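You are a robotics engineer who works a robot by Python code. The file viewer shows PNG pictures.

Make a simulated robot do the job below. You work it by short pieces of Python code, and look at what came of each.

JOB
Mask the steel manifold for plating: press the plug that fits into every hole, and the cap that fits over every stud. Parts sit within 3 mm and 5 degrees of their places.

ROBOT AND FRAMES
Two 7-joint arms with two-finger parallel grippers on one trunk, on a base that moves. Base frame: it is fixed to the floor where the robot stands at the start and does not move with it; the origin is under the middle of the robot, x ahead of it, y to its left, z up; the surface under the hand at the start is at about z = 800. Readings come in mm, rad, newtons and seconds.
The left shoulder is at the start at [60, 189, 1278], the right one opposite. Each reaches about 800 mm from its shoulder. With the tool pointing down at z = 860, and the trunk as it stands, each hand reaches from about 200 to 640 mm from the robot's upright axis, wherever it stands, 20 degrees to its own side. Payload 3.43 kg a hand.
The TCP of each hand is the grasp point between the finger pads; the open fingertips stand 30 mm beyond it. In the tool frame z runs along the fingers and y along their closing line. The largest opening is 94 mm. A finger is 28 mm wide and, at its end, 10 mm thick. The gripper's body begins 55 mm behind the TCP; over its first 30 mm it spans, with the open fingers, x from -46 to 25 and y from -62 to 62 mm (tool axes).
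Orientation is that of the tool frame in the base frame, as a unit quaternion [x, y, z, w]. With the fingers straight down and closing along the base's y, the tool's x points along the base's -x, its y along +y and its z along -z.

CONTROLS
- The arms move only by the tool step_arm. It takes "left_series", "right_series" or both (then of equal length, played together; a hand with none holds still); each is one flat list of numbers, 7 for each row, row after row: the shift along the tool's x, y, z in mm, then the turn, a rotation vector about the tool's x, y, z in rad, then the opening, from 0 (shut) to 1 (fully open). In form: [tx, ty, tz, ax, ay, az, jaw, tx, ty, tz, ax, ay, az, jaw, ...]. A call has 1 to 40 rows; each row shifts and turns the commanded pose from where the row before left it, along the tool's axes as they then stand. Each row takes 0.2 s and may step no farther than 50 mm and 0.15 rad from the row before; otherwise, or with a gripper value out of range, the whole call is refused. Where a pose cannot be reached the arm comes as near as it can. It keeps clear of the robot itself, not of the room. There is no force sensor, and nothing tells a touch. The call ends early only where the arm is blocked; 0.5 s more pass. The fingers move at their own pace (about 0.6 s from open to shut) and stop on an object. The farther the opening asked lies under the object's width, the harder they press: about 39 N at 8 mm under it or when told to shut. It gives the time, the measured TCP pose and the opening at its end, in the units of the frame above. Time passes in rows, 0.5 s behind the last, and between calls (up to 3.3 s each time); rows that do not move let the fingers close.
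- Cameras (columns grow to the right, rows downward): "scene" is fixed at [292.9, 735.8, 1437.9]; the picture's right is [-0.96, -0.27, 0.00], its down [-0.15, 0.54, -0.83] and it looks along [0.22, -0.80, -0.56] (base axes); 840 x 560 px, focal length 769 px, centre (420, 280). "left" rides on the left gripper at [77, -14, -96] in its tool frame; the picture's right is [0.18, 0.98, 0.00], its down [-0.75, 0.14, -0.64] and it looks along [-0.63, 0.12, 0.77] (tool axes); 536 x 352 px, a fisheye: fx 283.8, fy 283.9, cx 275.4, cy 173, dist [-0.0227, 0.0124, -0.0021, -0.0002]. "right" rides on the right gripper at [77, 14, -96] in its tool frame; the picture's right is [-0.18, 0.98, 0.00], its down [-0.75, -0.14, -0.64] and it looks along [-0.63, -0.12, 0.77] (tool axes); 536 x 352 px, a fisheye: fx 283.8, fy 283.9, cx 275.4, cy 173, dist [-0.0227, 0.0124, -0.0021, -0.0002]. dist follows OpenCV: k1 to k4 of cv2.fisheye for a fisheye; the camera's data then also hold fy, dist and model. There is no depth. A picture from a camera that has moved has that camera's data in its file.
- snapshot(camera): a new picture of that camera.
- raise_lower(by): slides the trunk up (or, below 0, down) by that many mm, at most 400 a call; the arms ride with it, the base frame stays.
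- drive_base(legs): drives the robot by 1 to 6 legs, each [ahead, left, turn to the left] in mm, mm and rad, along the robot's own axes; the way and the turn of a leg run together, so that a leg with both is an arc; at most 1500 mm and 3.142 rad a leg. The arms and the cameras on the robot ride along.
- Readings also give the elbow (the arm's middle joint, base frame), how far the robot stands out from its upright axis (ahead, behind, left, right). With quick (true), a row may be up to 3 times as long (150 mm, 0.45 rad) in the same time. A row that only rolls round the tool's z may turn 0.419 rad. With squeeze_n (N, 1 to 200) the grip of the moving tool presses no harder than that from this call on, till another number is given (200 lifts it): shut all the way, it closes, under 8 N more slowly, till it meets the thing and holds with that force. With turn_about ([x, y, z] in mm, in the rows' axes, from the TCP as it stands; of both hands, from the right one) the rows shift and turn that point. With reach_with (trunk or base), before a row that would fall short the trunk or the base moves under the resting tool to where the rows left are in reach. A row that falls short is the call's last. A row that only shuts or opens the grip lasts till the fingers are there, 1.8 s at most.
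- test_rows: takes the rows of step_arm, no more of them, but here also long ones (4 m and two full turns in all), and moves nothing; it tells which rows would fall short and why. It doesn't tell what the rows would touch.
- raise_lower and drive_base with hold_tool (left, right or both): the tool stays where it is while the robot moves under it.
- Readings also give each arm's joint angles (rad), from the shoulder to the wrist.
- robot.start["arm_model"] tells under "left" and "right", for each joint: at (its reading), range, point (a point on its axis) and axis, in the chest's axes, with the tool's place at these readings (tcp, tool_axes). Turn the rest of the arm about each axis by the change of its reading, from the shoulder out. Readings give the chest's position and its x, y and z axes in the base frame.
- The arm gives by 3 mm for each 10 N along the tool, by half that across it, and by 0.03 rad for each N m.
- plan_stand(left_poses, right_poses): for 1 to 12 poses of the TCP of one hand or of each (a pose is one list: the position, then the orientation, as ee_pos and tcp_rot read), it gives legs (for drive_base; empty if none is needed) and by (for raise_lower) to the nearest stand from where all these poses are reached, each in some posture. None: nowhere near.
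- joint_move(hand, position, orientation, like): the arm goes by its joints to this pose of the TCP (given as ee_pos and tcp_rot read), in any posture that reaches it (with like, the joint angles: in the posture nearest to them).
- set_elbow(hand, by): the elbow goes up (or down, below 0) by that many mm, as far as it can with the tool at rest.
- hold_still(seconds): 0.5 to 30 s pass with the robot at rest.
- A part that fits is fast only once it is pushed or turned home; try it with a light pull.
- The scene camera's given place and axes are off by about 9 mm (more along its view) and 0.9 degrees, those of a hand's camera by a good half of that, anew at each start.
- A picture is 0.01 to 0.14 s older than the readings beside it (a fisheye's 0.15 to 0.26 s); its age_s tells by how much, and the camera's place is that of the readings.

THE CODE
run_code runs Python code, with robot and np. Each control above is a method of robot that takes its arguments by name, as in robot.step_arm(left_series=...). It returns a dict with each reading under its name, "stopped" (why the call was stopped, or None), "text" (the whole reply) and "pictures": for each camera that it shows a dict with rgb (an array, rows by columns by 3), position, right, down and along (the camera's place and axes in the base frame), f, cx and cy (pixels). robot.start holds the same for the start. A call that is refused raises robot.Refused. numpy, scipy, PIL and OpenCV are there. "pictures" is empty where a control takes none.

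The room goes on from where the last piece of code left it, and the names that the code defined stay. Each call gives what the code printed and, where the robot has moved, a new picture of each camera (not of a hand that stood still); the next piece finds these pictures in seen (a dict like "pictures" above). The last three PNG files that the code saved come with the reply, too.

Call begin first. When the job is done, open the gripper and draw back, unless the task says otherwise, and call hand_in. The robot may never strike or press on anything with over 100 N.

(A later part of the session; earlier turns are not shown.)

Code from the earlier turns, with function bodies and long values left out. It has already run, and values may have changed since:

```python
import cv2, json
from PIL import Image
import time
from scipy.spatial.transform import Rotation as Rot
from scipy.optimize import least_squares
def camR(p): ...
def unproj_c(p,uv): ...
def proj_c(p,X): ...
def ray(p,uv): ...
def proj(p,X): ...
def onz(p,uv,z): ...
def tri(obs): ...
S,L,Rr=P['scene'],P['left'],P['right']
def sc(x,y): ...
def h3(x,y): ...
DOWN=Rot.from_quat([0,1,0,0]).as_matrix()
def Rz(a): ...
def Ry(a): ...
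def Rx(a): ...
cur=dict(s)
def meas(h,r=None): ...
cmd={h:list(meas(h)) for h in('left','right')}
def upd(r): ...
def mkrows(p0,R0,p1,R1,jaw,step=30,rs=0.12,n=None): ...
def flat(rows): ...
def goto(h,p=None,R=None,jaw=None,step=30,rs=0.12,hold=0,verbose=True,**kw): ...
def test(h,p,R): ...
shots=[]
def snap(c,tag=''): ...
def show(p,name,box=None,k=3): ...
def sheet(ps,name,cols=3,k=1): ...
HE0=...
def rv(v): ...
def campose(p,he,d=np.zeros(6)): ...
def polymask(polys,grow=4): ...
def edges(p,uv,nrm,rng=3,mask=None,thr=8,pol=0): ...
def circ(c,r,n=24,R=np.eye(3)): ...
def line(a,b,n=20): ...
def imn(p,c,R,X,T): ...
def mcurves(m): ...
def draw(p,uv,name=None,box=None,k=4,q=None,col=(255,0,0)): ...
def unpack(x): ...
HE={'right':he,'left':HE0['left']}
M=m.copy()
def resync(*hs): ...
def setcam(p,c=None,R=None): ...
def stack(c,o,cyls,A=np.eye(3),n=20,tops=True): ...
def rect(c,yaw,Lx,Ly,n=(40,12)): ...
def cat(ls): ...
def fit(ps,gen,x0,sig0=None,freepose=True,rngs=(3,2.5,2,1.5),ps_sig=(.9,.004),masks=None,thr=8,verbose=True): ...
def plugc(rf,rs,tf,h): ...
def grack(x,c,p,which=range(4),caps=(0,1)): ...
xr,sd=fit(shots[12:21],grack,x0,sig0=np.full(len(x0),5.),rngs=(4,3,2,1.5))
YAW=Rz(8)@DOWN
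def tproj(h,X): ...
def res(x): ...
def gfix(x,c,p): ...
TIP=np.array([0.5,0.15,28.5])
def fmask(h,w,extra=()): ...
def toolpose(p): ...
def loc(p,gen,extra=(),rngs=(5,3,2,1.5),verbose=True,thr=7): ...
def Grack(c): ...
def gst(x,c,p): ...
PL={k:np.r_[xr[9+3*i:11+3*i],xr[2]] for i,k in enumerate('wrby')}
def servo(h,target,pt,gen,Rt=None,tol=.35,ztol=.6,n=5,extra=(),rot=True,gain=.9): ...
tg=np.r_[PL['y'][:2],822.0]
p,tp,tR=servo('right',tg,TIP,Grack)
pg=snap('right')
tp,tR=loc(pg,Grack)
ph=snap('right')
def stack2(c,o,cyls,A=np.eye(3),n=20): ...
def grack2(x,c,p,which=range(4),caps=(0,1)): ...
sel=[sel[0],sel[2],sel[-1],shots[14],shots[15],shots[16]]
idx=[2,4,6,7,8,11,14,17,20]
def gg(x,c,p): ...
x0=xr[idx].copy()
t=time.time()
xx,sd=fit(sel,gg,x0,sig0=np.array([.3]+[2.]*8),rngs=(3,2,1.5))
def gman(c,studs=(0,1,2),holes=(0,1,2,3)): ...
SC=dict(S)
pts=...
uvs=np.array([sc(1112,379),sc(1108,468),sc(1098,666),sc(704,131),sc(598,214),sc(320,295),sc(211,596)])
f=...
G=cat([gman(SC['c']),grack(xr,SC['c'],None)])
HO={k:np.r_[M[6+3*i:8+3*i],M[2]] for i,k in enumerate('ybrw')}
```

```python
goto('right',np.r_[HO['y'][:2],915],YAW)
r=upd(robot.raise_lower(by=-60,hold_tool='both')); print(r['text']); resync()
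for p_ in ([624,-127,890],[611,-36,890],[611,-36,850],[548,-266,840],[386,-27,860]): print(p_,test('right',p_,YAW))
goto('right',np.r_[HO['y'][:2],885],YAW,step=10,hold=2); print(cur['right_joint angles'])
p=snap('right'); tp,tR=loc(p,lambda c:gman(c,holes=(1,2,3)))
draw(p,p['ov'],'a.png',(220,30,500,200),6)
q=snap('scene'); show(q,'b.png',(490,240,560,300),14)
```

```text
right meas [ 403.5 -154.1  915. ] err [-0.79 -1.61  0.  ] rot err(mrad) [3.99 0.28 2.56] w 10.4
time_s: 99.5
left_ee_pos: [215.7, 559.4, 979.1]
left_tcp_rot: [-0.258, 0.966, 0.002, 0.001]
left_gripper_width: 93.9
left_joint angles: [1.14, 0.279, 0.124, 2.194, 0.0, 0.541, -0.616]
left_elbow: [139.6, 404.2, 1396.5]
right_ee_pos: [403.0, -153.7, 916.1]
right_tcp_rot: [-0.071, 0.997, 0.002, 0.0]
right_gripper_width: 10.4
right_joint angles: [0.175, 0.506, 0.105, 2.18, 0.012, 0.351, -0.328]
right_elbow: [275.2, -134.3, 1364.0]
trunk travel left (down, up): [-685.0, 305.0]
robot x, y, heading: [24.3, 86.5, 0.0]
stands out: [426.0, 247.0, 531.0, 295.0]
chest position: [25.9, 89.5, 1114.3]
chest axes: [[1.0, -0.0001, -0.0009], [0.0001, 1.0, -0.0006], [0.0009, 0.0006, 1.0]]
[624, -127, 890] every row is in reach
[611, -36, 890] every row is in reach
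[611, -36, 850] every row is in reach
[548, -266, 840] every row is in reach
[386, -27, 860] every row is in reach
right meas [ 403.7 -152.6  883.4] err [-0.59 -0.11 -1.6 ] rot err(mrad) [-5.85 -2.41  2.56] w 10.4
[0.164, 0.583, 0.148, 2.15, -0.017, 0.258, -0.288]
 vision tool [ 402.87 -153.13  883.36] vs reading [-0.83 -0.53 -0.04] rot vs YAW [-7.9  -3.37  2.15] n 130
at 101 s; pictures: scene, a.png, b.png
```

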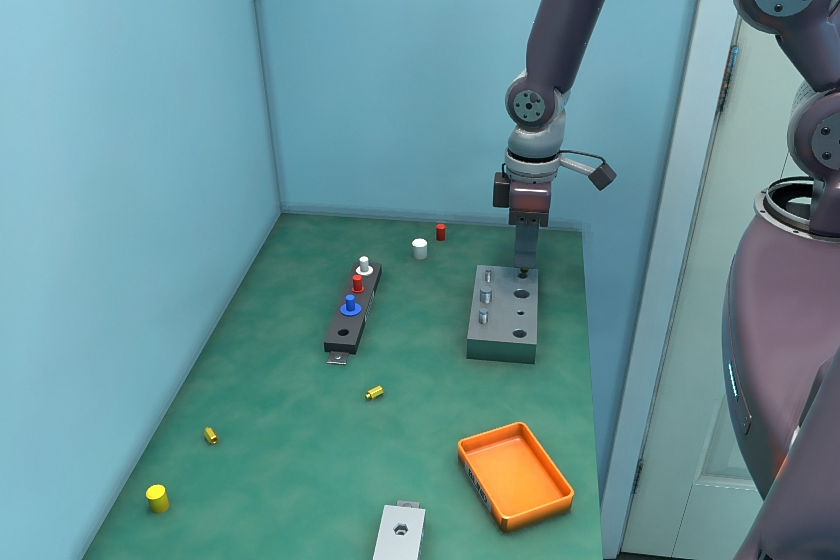

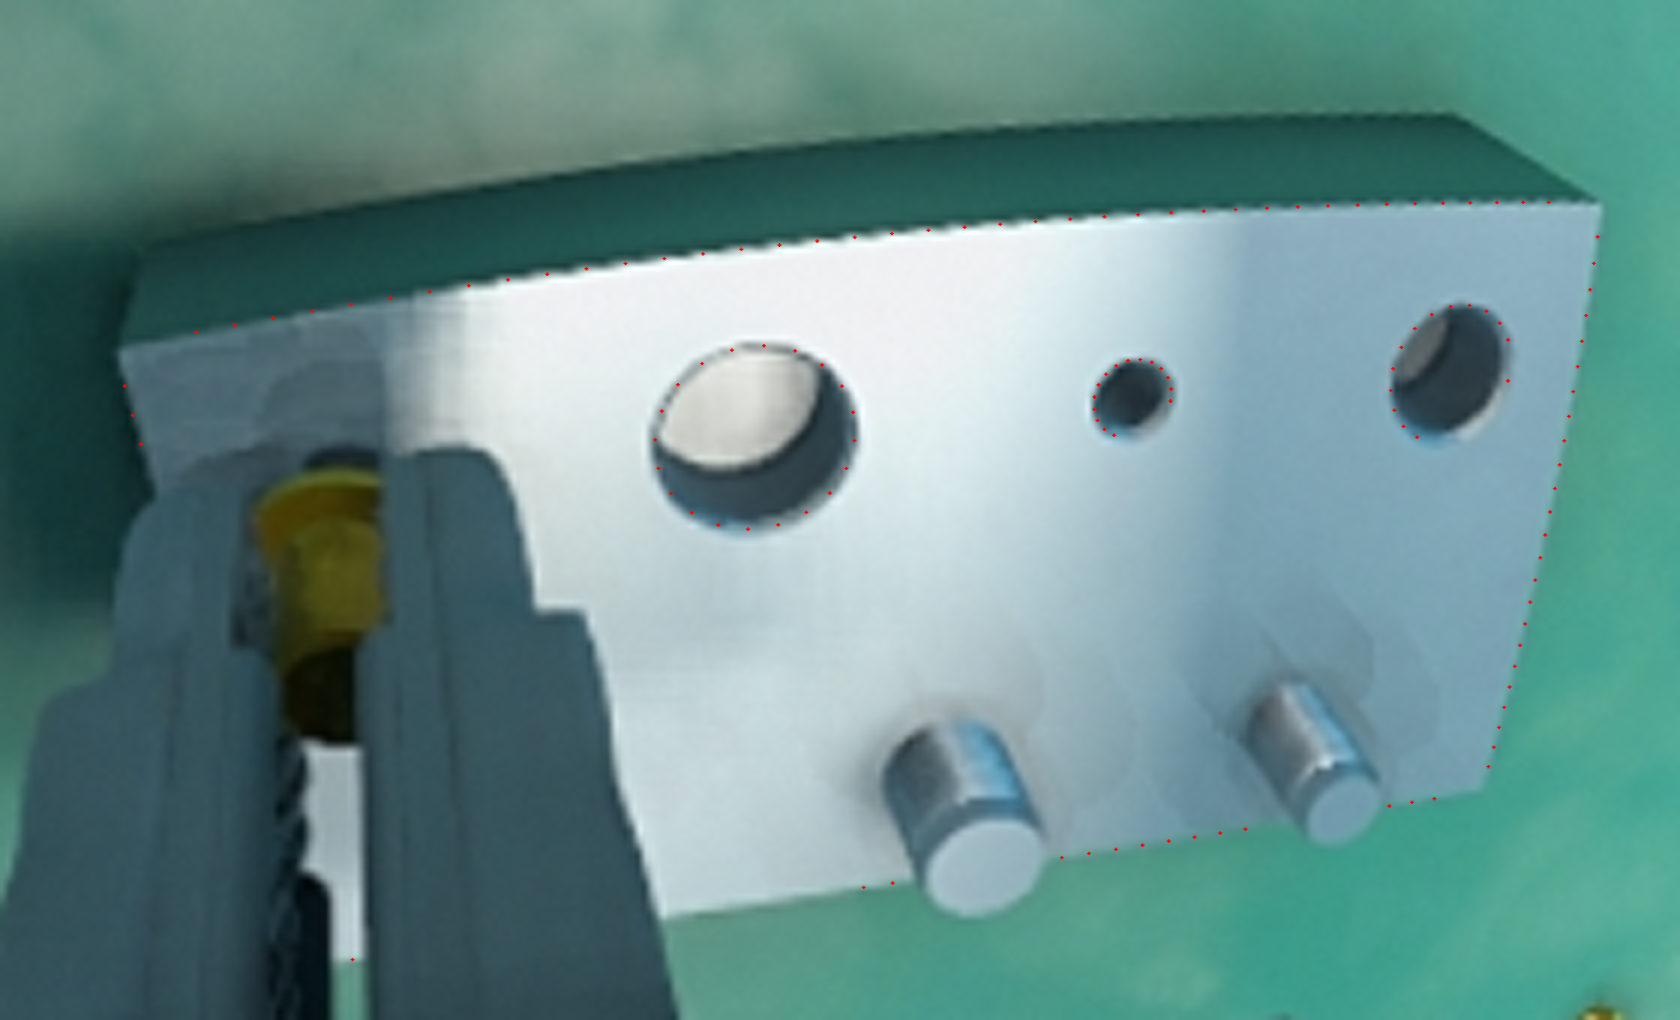

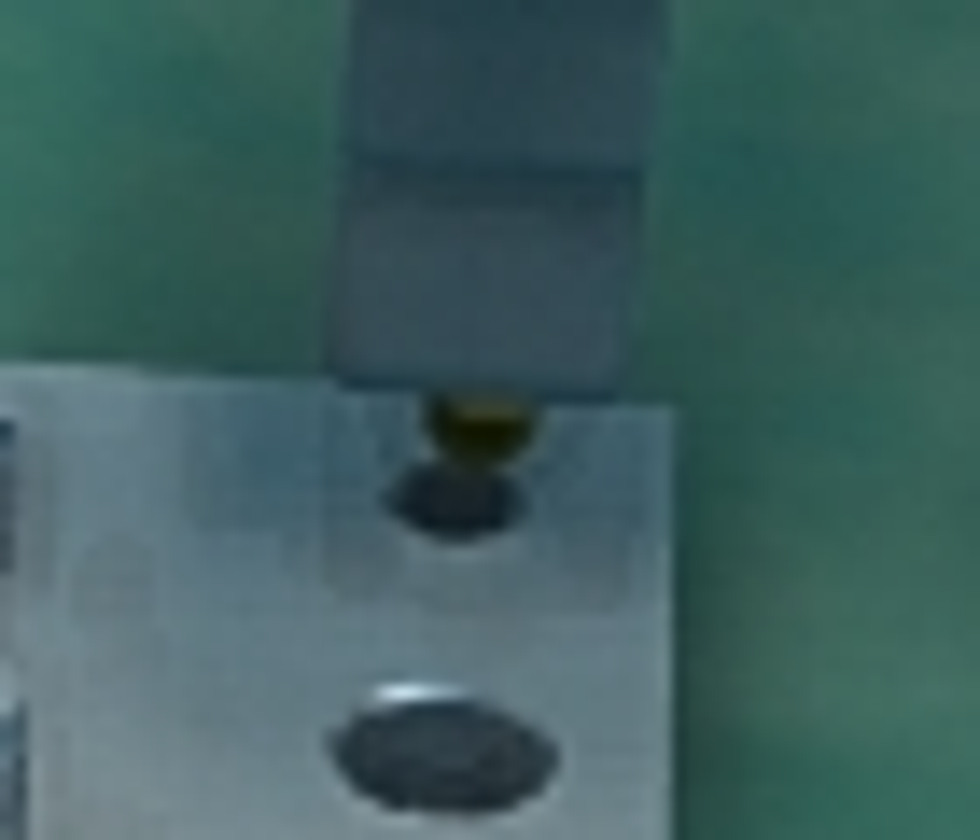

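```python
def obs_pose(tg,dist,elev,az=-82,azoff=25,pitch=0,roll=25):
    a,e=np.radians([az,elev]); c=np.array(tg)-dist*np.array([np.cos(a)*np.cos(e),np.sin(a)*np.cos(e),-np.sin(e)])
    a=np.radians(az-azoff); pt=np.radians(pitch)
    z=np.array([np.cos(a)*np.cos(pt),np.sin(a)*np.cos(pt),-np.sin(pt)]); x=np.array([np.sin(a),-np.cos(a),0]); y=np.cross(z,x)
    R=np.c_[x,y,z]@Rz(roll); tp=c-R@HE['left'][0]
    uv=proj_c(L,(np.array(tg)-c)@(R@HE['left'][1]))[0]
    pts=np.array([[sx*14,sy*12,30] for sx in(-1,1) for sy in(-1,1)]+[[xx,sy*62,zz] for xx in(-46,25) for sy in(-1,1) for zz in(-55,-85)])@R.T+tp
    print('cam',c,'tcp',tp,'uv',uv,'tips low',pts[:4][pts[:4,2].argmin()],'body low',pts[4:][pts[4:,2].argmin()],'wrist',tp-205*z)
    return tp,R
tpo,Ro=obs_pose([404,-152,838],240,13,pitch=5)
q=Rot.from_matrix(Ro).as_quat()
print(robot.plan_stand(left_poses=[list(tpo)+list(q),list(tpo+[0,100,0])+list(q),list(tpo+[0,100,100])+list(q)])['text'])
print(test('left',[440,230,1020],Rz(-60)@DOWN))
print(test('left',tpo+[0,100,100],Ro))
```

```text
cam [371.45  79.57 891.99] tcp [415.38 -35.67 903.4 ] uv [346.92  85.9 ] tips low [399.79 -60.62 884.06] body low [436.49  21.25 841.69] wrist [475.09 159.63 921.27]
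legs: []
by: 0.0
every row is in reach
left hand would fall short: row 7, 8, 9, 10, 11, 12, 13 (row 7: joint 4, 6 at its end (1 is at the shoulder); short by 26.0 mm and 0.087 rad; another posture of the arm reaches the last pose; with reach_with the robot looks for a place from which the rows are in reach)
at 101 s; pictures: scene
```

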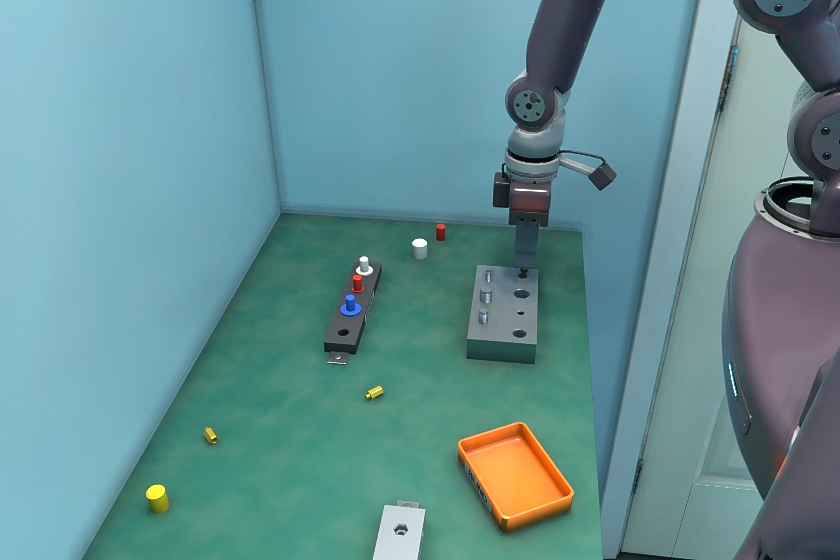

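```python
goto('left',[400,340,1060],Rz(0)@DOWN,jaw=0)
r=upd(robot.joint_move(hand='left',position=[float(v) for v in tpo+[20,190,130]],orientation=[float(v) for v in q])); print(r['text']); resync('left')
print(test('left',tpo+[0,80,0],Ro)); print(test('left',tpo,Ro))
```

```text
left meas [ 397.6  340.4 1060.8] err [-2.4  0.4  0.8] rot err(mrad) [0. 4. 6.] w 0.0
time_s: 106.9
left_ee_pos: [435.8, 154.1, 1033.4]
left_tcp_rot: [0.263, 0.688, -0.675, 0.047]
left_gripper_width: 0.0
left_joint angles: [0.173, 0.798, 0.209, 1.686, -2.032, -1.691, 1.534]
left_elbow: [346.9, 321.6, 1281.1]
right_ee_pos: [403.8, -153.1, 883.2]
right_tcp_rot: [-0.071, 0.997, -0.003, 0.001]
right_gripper_width: 10.4
right_joint angles: [0.164, 0.579, 0.148, 2.154, -0.017, 0.255, -0.29]
right_elbow: [299.6, -134.6, 1345.0]
trunk travel left (down, up): [-685.0, 305.0]
robot x, y, heading: [24.3, 86.5, 0.0]
stands out: [526.0, 247.0, 306.0, 293.0]
chest position: [26.2, 90.4, 1113.1]
chest axes: [[1.0, 0.0, -0.002], [0.0, 1.0, 0.0], [0.002, 0.0, 1.0]]
every row is in reach
every row is in reach
at 107 s; pictures: scene, left
```

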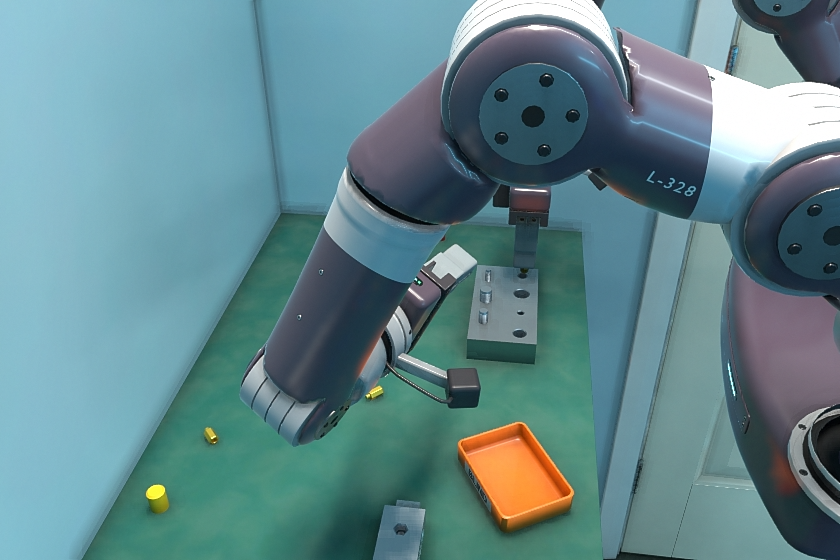

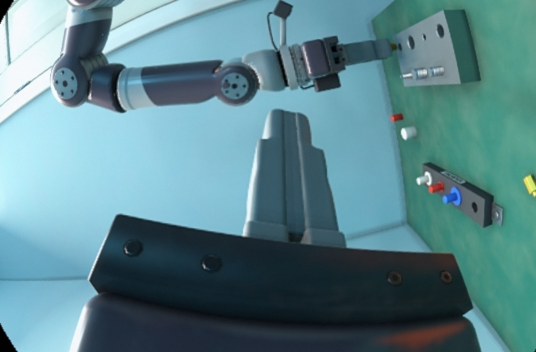

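```python
goto('left',tpo+[0,80,40],Ro,hold=1); pl0=snap('left')
goto('left',tpo+[0,5,0],Ro,step=15,hold=2); pl=snap('left')
def upright(im): return np.ascontiguousarray(np.rot90(im,-1))
Image.fromarray(upright(draw(pl,None,box=(290,0,440,180),k=7))).save('a.png')
```

```text
left meas [413.9  44.3 942.8] err [-1.48 -0.03 -0.6 ] rot err(mrad) [-4.02  2.8  -2.1 ] w 0.0
left meas [414.7 -31.2 903.4] err [-0.68 -0.53  0.  ] rot err(mrad) [-4.02  2.8  -2.1 ] w 0.0
at 111 s; pictures: scene, left, a.png
```

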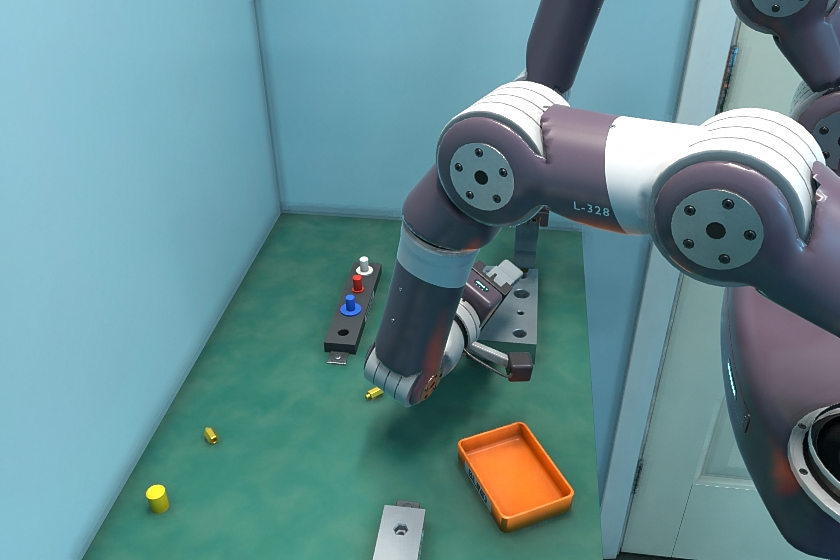

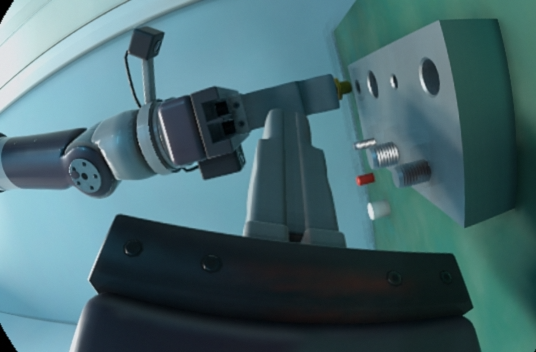

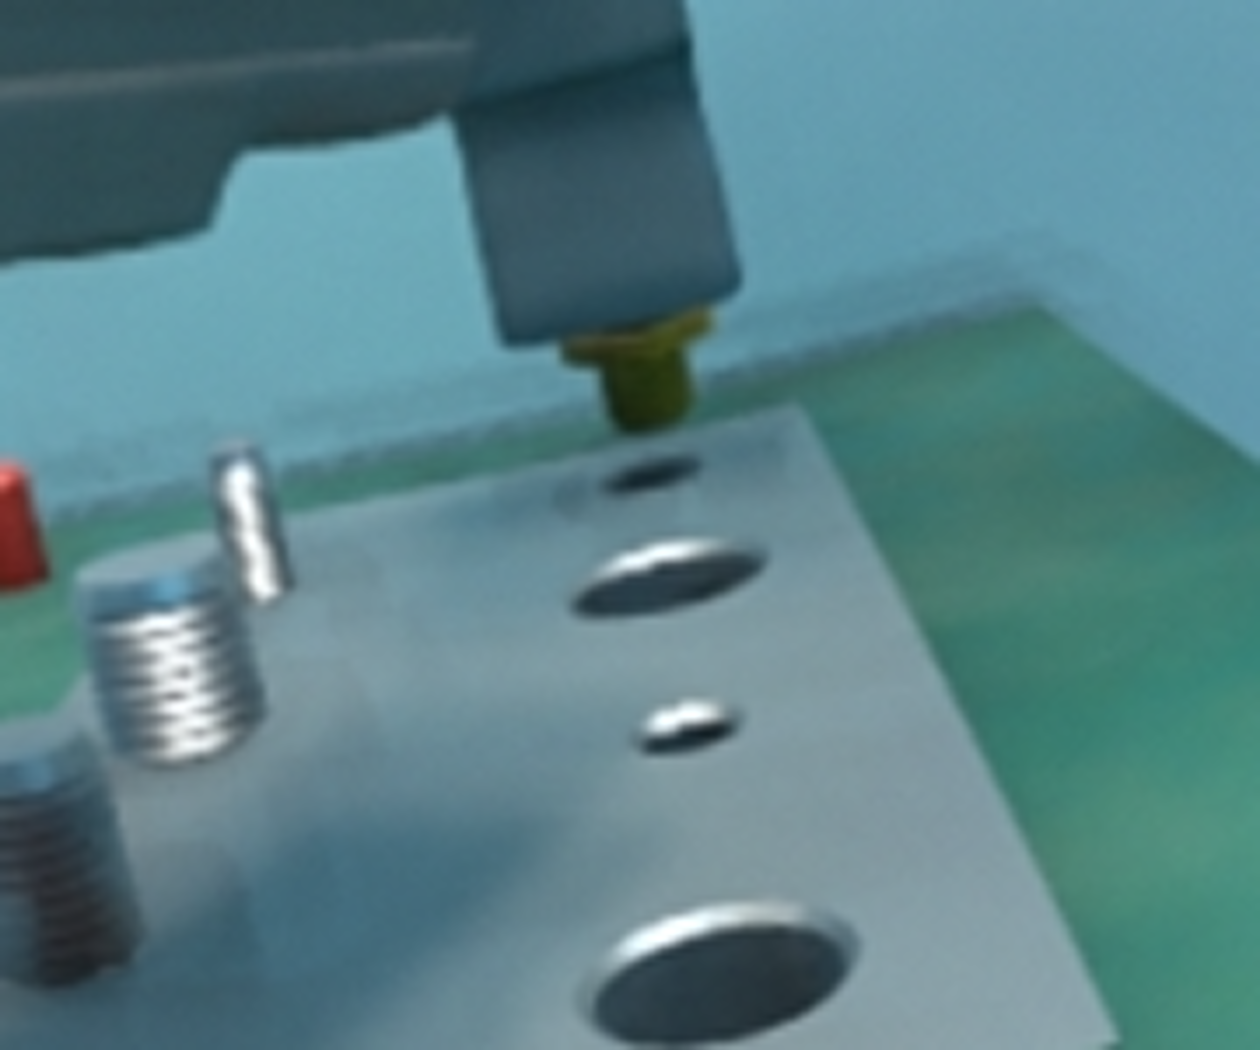

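```python
Rm=Rz(M[3]); Kc=[M[:3]+Rm@np.array([sx*M[4]/2,sy*M[5]/2,0]) for sx,sy in[(-1,-1),(-1,1),(1,1),(1,-1)]]
pts=np.array([Kc[0],Kc[1],Kc[2],HO['y'],HO['w'],HO['b']]); uvs=np.array([(347.2,65.6),(440,20),(465,227),(357.1,86.3),(430,76),(372,84)])
def res(d):
    he=(HE0['left'][0]+d[:3],HE0['left'][1]@rv(d[3:])); c,R=campose(pl,he)
    return np.r_[(proj_c(pl,(pts-c)@R)-uvs).ravel()/.6,d[:3]/5,d[3:]/.012]
f=least_squares(res,np.zeros(6),x_scale='jac'); print(f.x*[1,1,1,1e3,1e3,1e3],f.fun)
HE['left']=(HE0['left'][0]+f.x[:3],HE0['left'][1]@rv(f.x[3:]))
def gside(c):
    X,T,v=gman(c); v[128:]=False
    ls=[(X,T,v)]
    for k in(1,2): ls.append(line(Kc[k],Kc[k]-[0,0,30],10)+(np.ones(10,bool),))
    for k in freeholes: ls.append(circ([M[6+3*k],M[7+3*k],M[2]],M[8+3*k]+.3,16)+(np.ones(16,bool),))
    return cat(ls)
freeholes=[0,1,2,3]
loc(pl,gside,rngs=(3,2,1.5,1.5),thr=5); print(pl['d'])
draw(pl,pl['ov'],'a.png',(330,0,536,240),5)
def rectview(p,tg,hw=22,z0=-8,z1=36,k=20,grid=True,marks=()):
    tg=np.array(tg,float); d=tg-p['c']; d[2]=0; d/=np.linalg.norm(d); ex=np.cross(d,[0,0,1.])
    U,Z=np.meshgrid(np.arange(-hw*k,hw*k+1)/k,np.arange(z1*k,z0*k-1,-1)/k)
    X=tg+U.reshape(-1,1)*ex+Z.reshape(-1,1)*[0,0,1.]; uv=proj(p,X).reshape(U.shape+(2,)).astype(np.float32)
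    im=cv2.remap(p['rgb'],uv[...,0],uv[...,1],cv2.INTER_CUBIC)
    im=np.clip(255*(im/255.)**.75,0,255).astype(np.uint8)
    if grid:
        for u in range(-hw,hw+1):
            if u%5==0:
                for z in range(z0,z1+1): cv2.circle(im,((u+hw)*k,(z1-z)*k),2 if z%5==0 else 1,(255,0,255) if (u==0 or z==0) else (255,255,255),-1)
        for z in range(z0,z1+1):
            if z%5==0:
                cv2.putText(im,str(z),(2,(z1-z)*k+4),0,.45,(255,255,255),1)
                for u in range(-hw,hw+1): cv2.circle(im,((u+hw)*k,(z1-z)*k),1,(255,0,255) if z==0 else (255,255,255),-1)
    return im
Image.fromarray(rectview(pl,HO['y'])).save('b.png')
pr=snap('right'); tp,tR=loc(pr,lambda c:gman(c,holes=(1,2,3)))
inh=np.array([1.17,.1,32.43+1.4]); print('plug flange underside by hand camera',Rm.T@(tp+tR@inh-HO['y']))
```

```text
[ 0.14 -5.61  0.24 -5.6   8.79 -8.64] [-0.77 -0.43  0.2  -0.55  0.28 -0.13  0.69  0.22 -0.96  0.71  0.67  0.21  0.03 -1.12  0.05 -0.47  0.73 -0.72]
 vision tool [414.72 -31.27 902.48] vs reading [ 0.02 -0.07 -0.92] rot vs YAW [-1519.2   -211.86  -702.6 ] n 179
[ 0.02 -0.07 -0.92 -0.01 -0.   -0.  ]
 vision tool [ 403.65 -153.88  883.16] vs reading [-0.65 -0.78 -0.94] rot vs YAW [-7.74 -3.43  2.37] n 129
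plug flange underside by hand camera [-1.93 -1.47 17.37]
at 111 s; pictures: a.png, b.png
```

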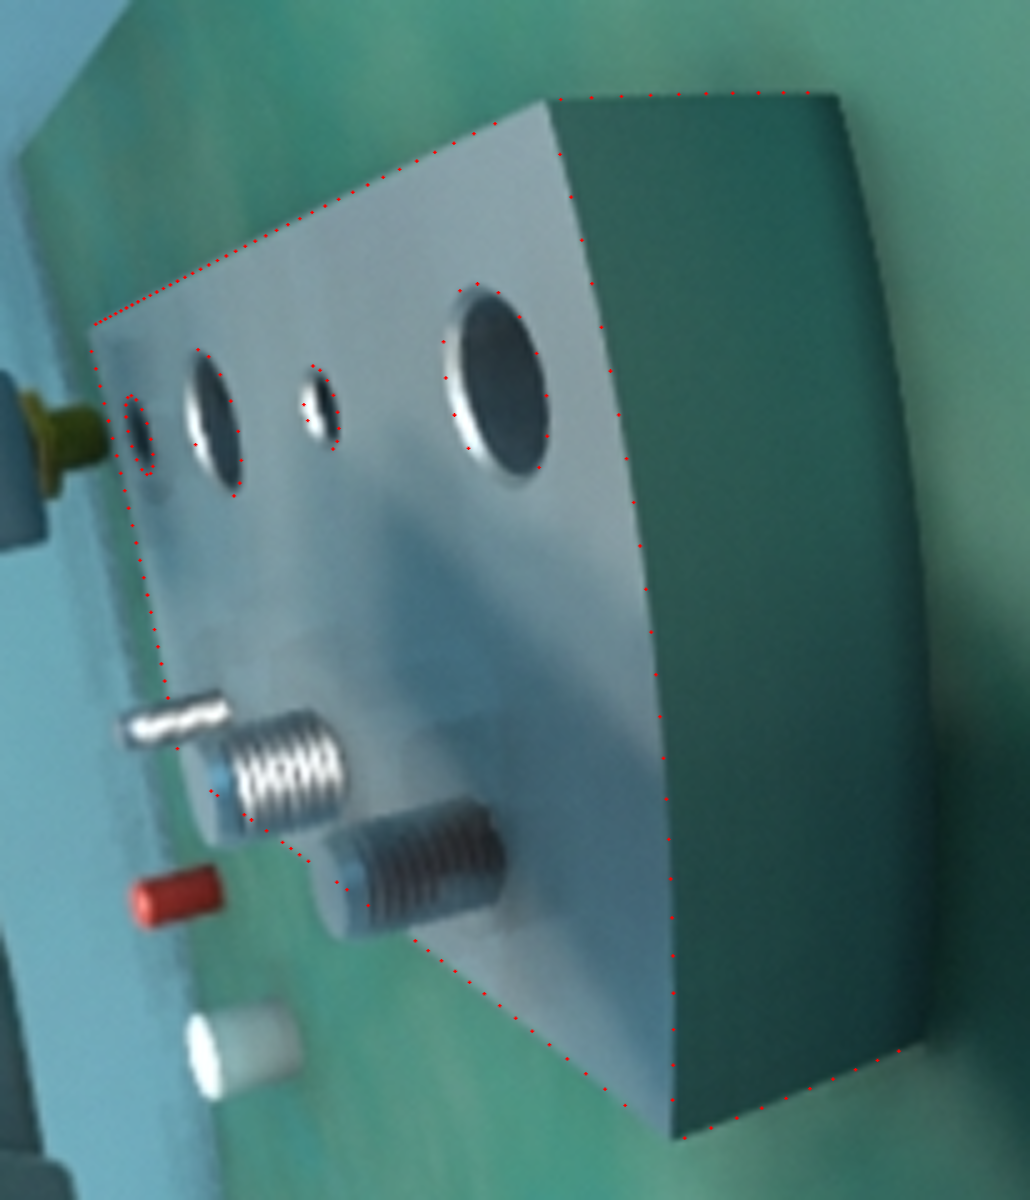

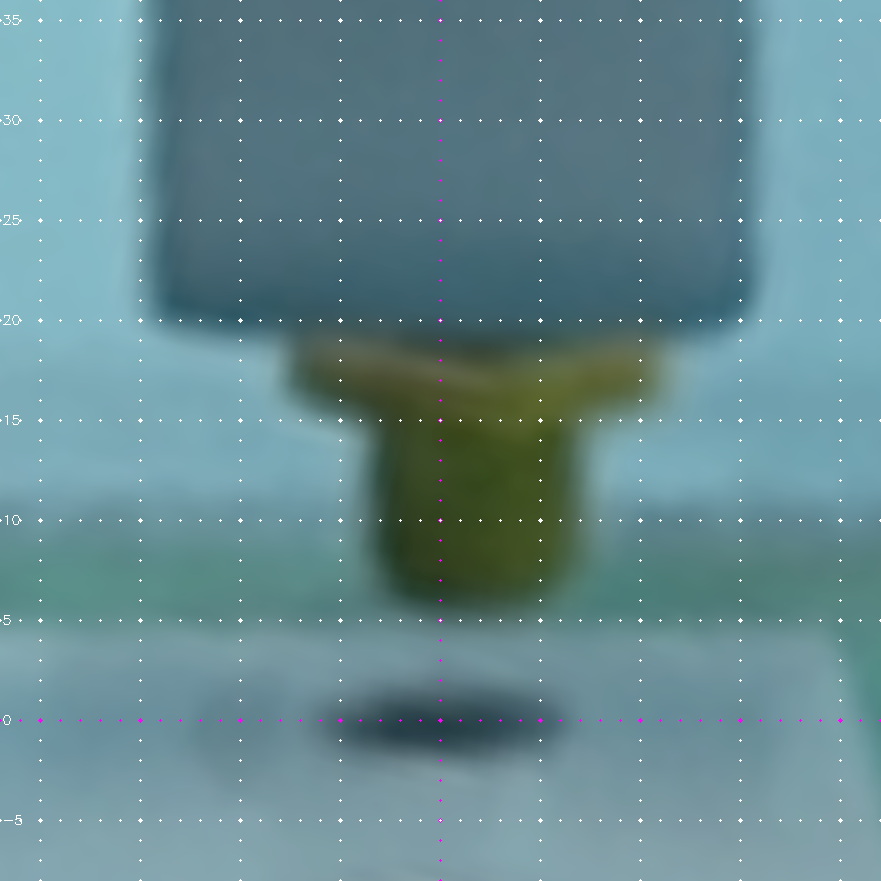

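```python
freeholes=[1,2,3]
Gm=lambda c:gman(c,holes=freeholes)
inh=np.array([1.05,.1,34.2]); BODY=10.3
p,tp,tR=servo('right',HO['y']+[0,0,2.5],inh+[0,0,BODY],Gm,tol=.3,ztol=.8,gain=.75,n=6)
def side(tg,name=None,**kw):
    q=snap('left'); loc(q,gside,rngs=(3,2,1.5),thr=5,verbose=False); im=rectview(q,tg,**kw)
    if name: Image.fromarray(im).save(name)
    return im
side(HO['y'],'a.png');
```

```text
servo 0 err [ 1.54  1.79 -4.2 ] rot [ 7.68  3.61 -2.37] vis-read [-0.66 -0.78 -0.94] read-cmd [ 0.01 -0.61 -0.9 ] n 129
 servo 1 err [ 0.6   0.77 -0.41] rot [ 1.84 -0.54  3.46] vis-read [-0.53 -2.23 -0.03] read-cmd [-0.26  0.48 -2.45] n 132
 servo 2 err [-0.45 -1.01 -0.47] rot [2.1  0.12 3.11] vis-read [ 0.29 -0.74  0.53] read-cmd [-0.51  0.21 -2.64] n 130
 servo 3 err [-0.35 -0.25 -0.53] rot [2.17 0.03 3.6 ] vis-read [ 0.7   0.81 -0.21] read-cmd [-0.67 -1.34 -1.49] n 129
 servo 4 err [0.94 0.08 0.57] rot [1.67 0.4  3.37] vis-read [-0.81 -0.95  1.09] read-cmd [-0.21  0.25 -3.49] n 130
 servo 5 err [-0.67 -0.6  -0.5 ] rot [ 1.54 -1.04  2.74] vis-read [-0.14 -0.77  0.26] read-cmd [ 0.09  0.69 -2.02] n 131
 servo 6 err [-0.41  0.15  0.3 ] rot [2.14 0.16 3.5 ] vis-read [-0.25 -0.5  -0.15] read-cmd [ 0.39  0.14 -2.04] n 129
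at 116 s; pictures: scene, right, a.png
```

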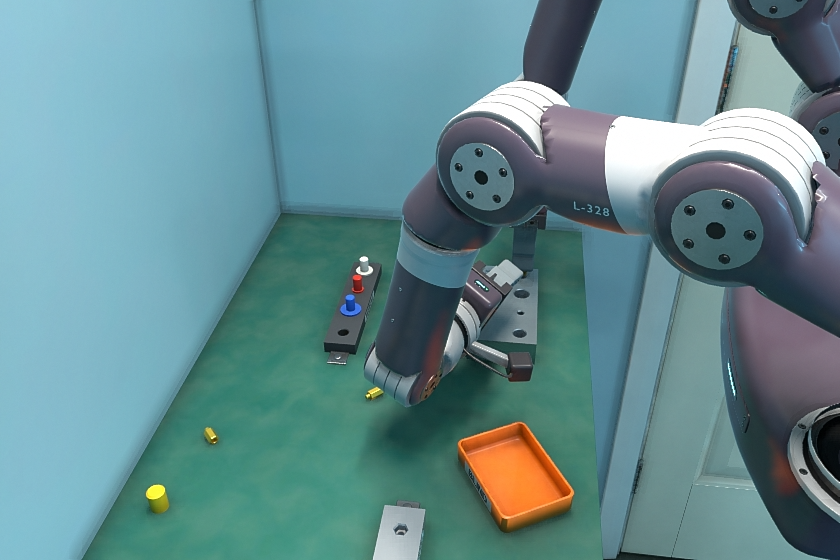

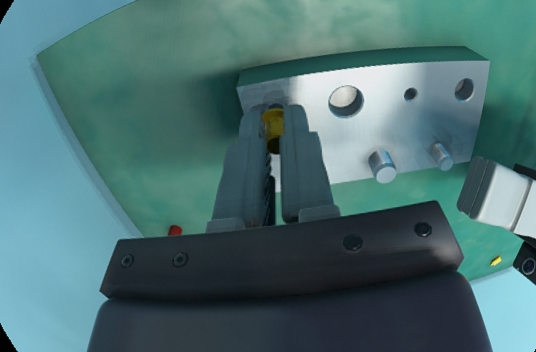

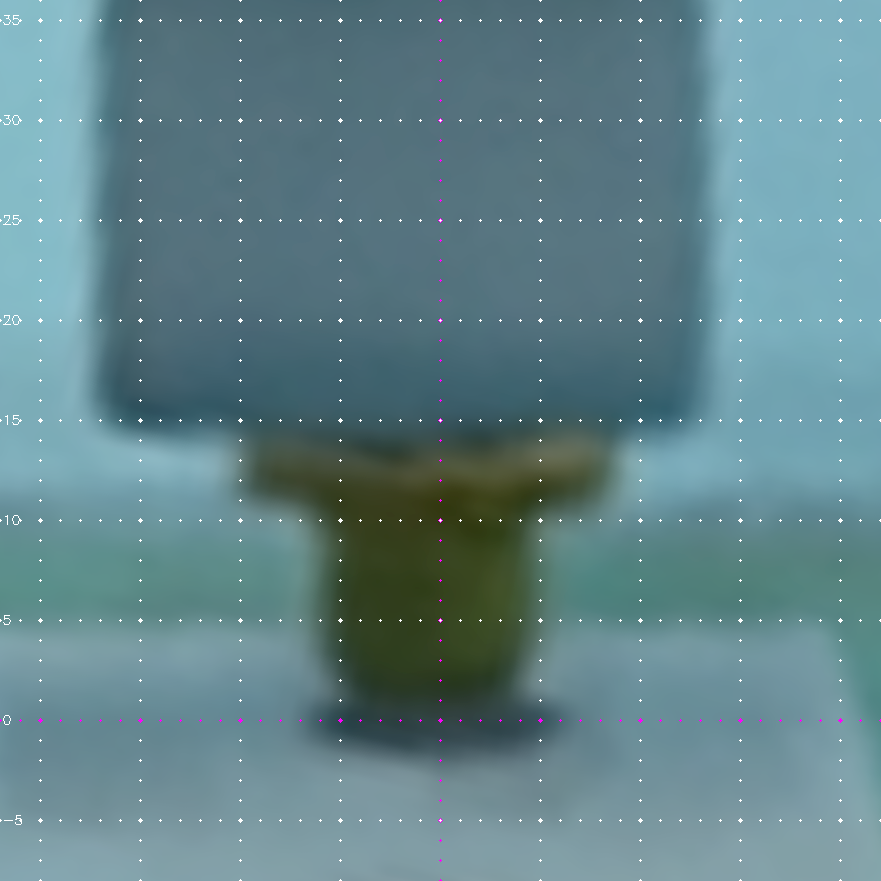

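```python
def track(tg,pt,gen=None):
    p=snap('right'); tp,tR=loc(p,gen or Gm,verbose=False)
    e=tp+tR@pt-tg; lag=tp-cmd['right'][0]
    print(' part',e,'lag(vis-cmd)',lag,'read-cmd',p['tp']-cmd['right'][0],'w',p['w'],'tilt',1e3*Rot.from_matrix(tR@YAW.T).as_rotvec())
    return e,lag,p
def dz(z,xy=(0,0),step=1.5,hold=1): goto('right',cmd['right'][0]+[xy[0],xy[1],z],step=step,hold=hold,verbose=False)
ims=[]
dz(-3.5,(-.4,.1)); e,lag,p=track(HO['y'],inh); ims.append(side(HO['y'],k=12))
dz(-3,-.5*e[:2]); e,lag,p=track(HO['y'],inh); ims.append(side(HO['y'],k=12))
dz(-3,-.5*e[:2]); e,lag,p=track(HO['y'],inh); ims.append(side(HO['y'],k=12))
sheet(ims,'a.png',3)
```

```text
part [ 0.04 -0.05 10.87] lag(vis-cmd) [ 0.16 -0.38 -0.31] read-cmd [ 1.39 -0.26 -1.14] w 10.4 tilt [-2.17 -0.4  -3.44]
 part [-0.06 -0.03  8.39] lag(vis-cmd) [ 0.05 -0.36  0.21] read-cmd [1.01 0.61 0.36] w 10.4 tilt [-2.88 -1.35 -3.42]
 part [0.06 0.01 5.76] lag(vis-cmd) [ 0.13 -0.37  0.57] read-cmd [-0.22 -0.2  -0.94] w 10.4 tilt [-1.98 -1.65 -2.79]
at 119 s; pictures: scene, right, a.png
```

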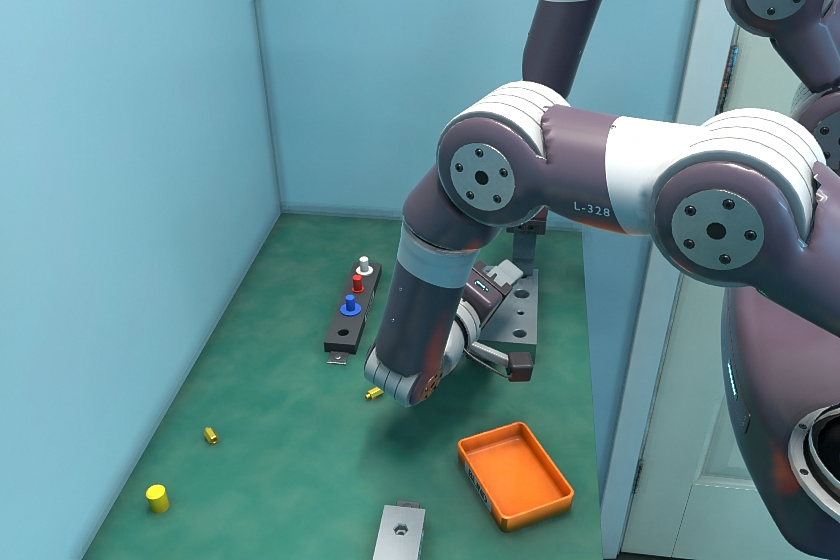

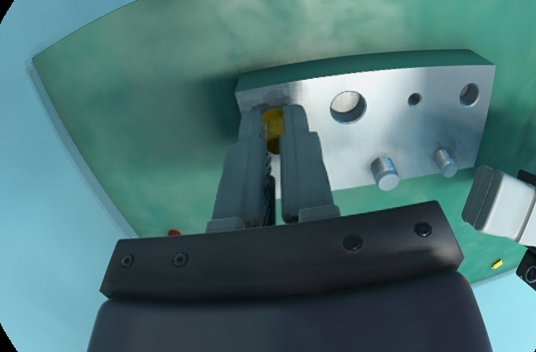

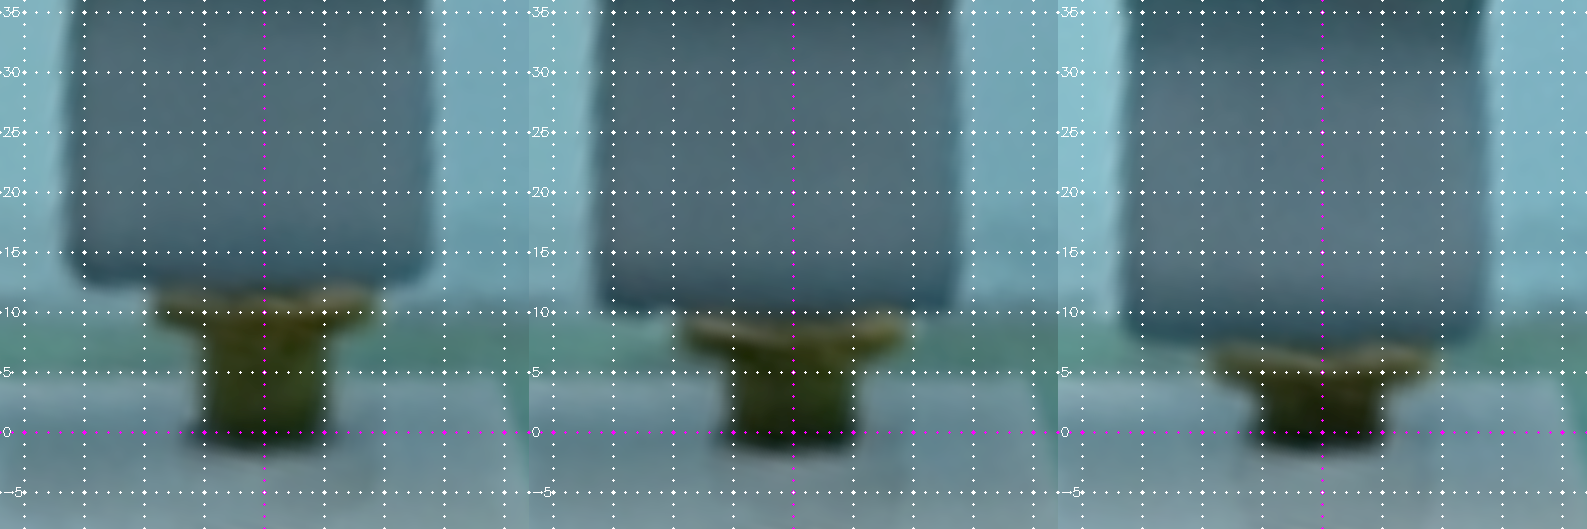

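```python
ims=[]
for i in range(6):
    dz(-2.5); e,lag,p=track(HO['y'],inh); ims.append(side(HO['y'],k=12,z1=22))
    if lag[2]>7: break
sheet(ims,'a.png',3)
show(p,'b.png',(230,80,330,180),8)
```

```text
part [0.   0.07 4.59] lag(vis-cmd) [ 0.07 -0.25  1.91] read-cmd [0.98 0.1  1.86] w 10.4 tilt [-3.36 -1.8  -2.92]
 part [-0.01 -0.    2.4 ] lag(vis-cmd) [ 0.07 -0.33  2.22] read-cmd [-0.62 -0.5   1.76] w 10.4 tilt [-3.2  -1.27 -2.98]
 part [-0.09  0.06  0.71] lag(vis-cmd) [-0.05 -0.22  3.02] read-cmd [0.28 0.8  3.36] w 10.4 tilt [-4.81 -2.55 -3.56]
 part [-0.08  0.04  0.63] lag(vis-cmd) [-0.06 -0.22  5.45] read-cmd [0.38 0.7  5.86] w 10.4 tilt [-5.43 -3.05 -3.68]
 part [-0.1   0.07  0.62] lag(vis-cmd) [-0.1  -0.15  7.94] read-cmd [0.38 0.8  8.26] w 10.4 tilt [-6.62 -3.65 -3.89]
at 122 s; pictures: scene, right, a.png, b.png
```

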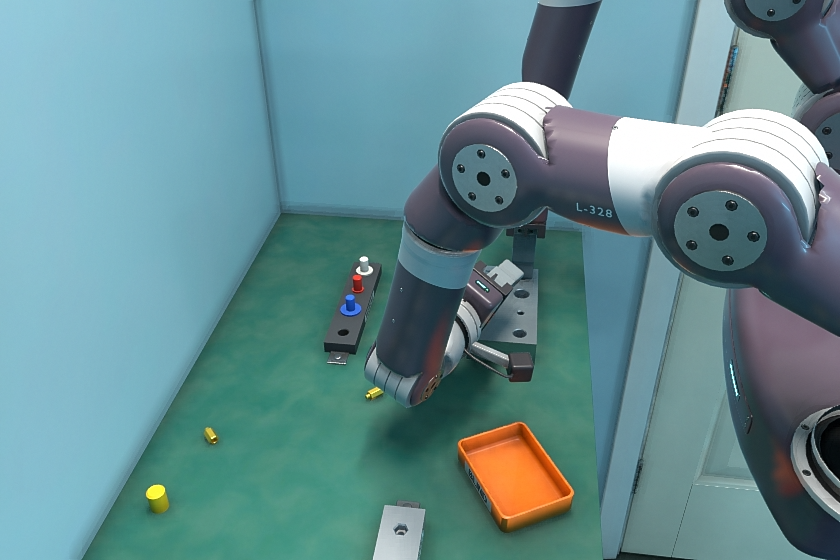

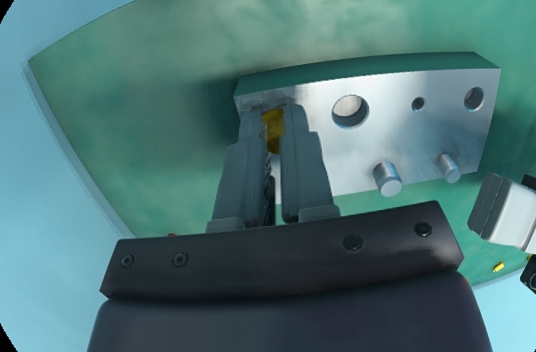

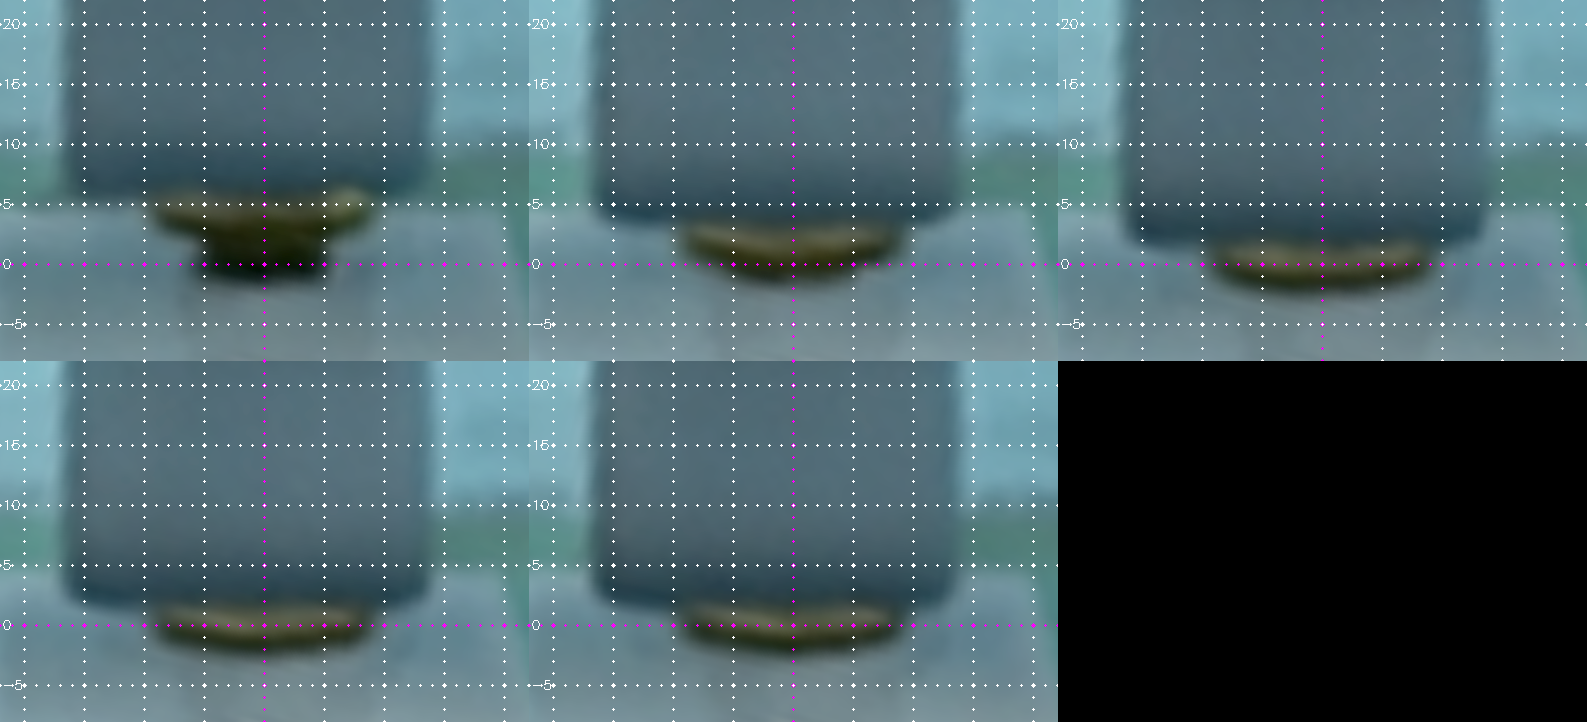

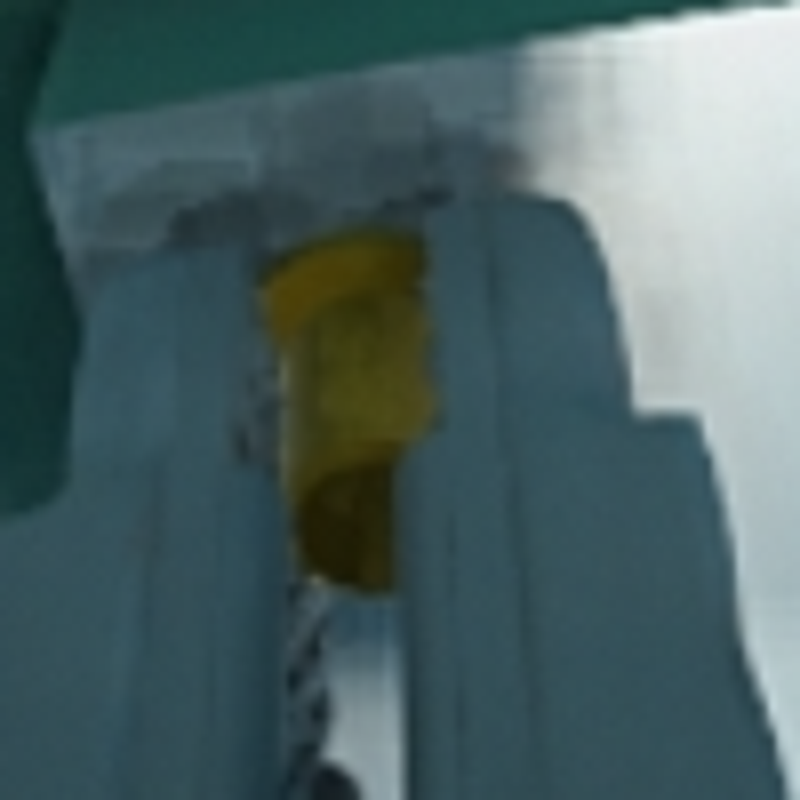

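```python
dz(8,step=2); e,lag,p=track(HO['y'],inh)
dz(2.5); e,lag,p=track(HO['y'],inh)
dz(-9,step=2); e,lag,p=track(HO['y'],inh)
dz(7,step=2); e,lag,p=track(HO['y'],inh)
goto('right',jaw=.3,hold=3,verbose=False)
dz(45,step=8)
side(HO['y'],'a.png',z1=26)
p=snap('right'); show(p,'b.png',(200,40,400,180),6)
```

```text
part [-0.02  0.02  0.4 ] lag(vis-cmd) [-0.01 -0.35 -0.28] read-cmd [0.38 0.5  0.36] w 10.4 tilt [-2.03 -3.58 -3.  ]
 part [-0.03 -0.    0.51] lag(vis-cmd) [ 0.01 -0.4  -2.67] read-cmd [ 0.38  0.6  -2.14] w 10.4 tilt [-1.4  -2.56 -3.72]
 part [-0.08  0.02  0.59] lag(vis-cmd) [-0.06 -0.27  6.41] read-cmd [0.28 0.8  6.76] w 10.4 tilt [-4.44 -3.06 -3.41]
 part [-0.06  0.03  0.56] lag(vis-cmd) [ 0.02 -0.23 -0.62] read-cmd [ 0.38  0.8  -0.14] w 10.4 tilt [-5.37 -1.31 -3.61]
at 129 s; pictures: scene, right, a.png, b.png
```

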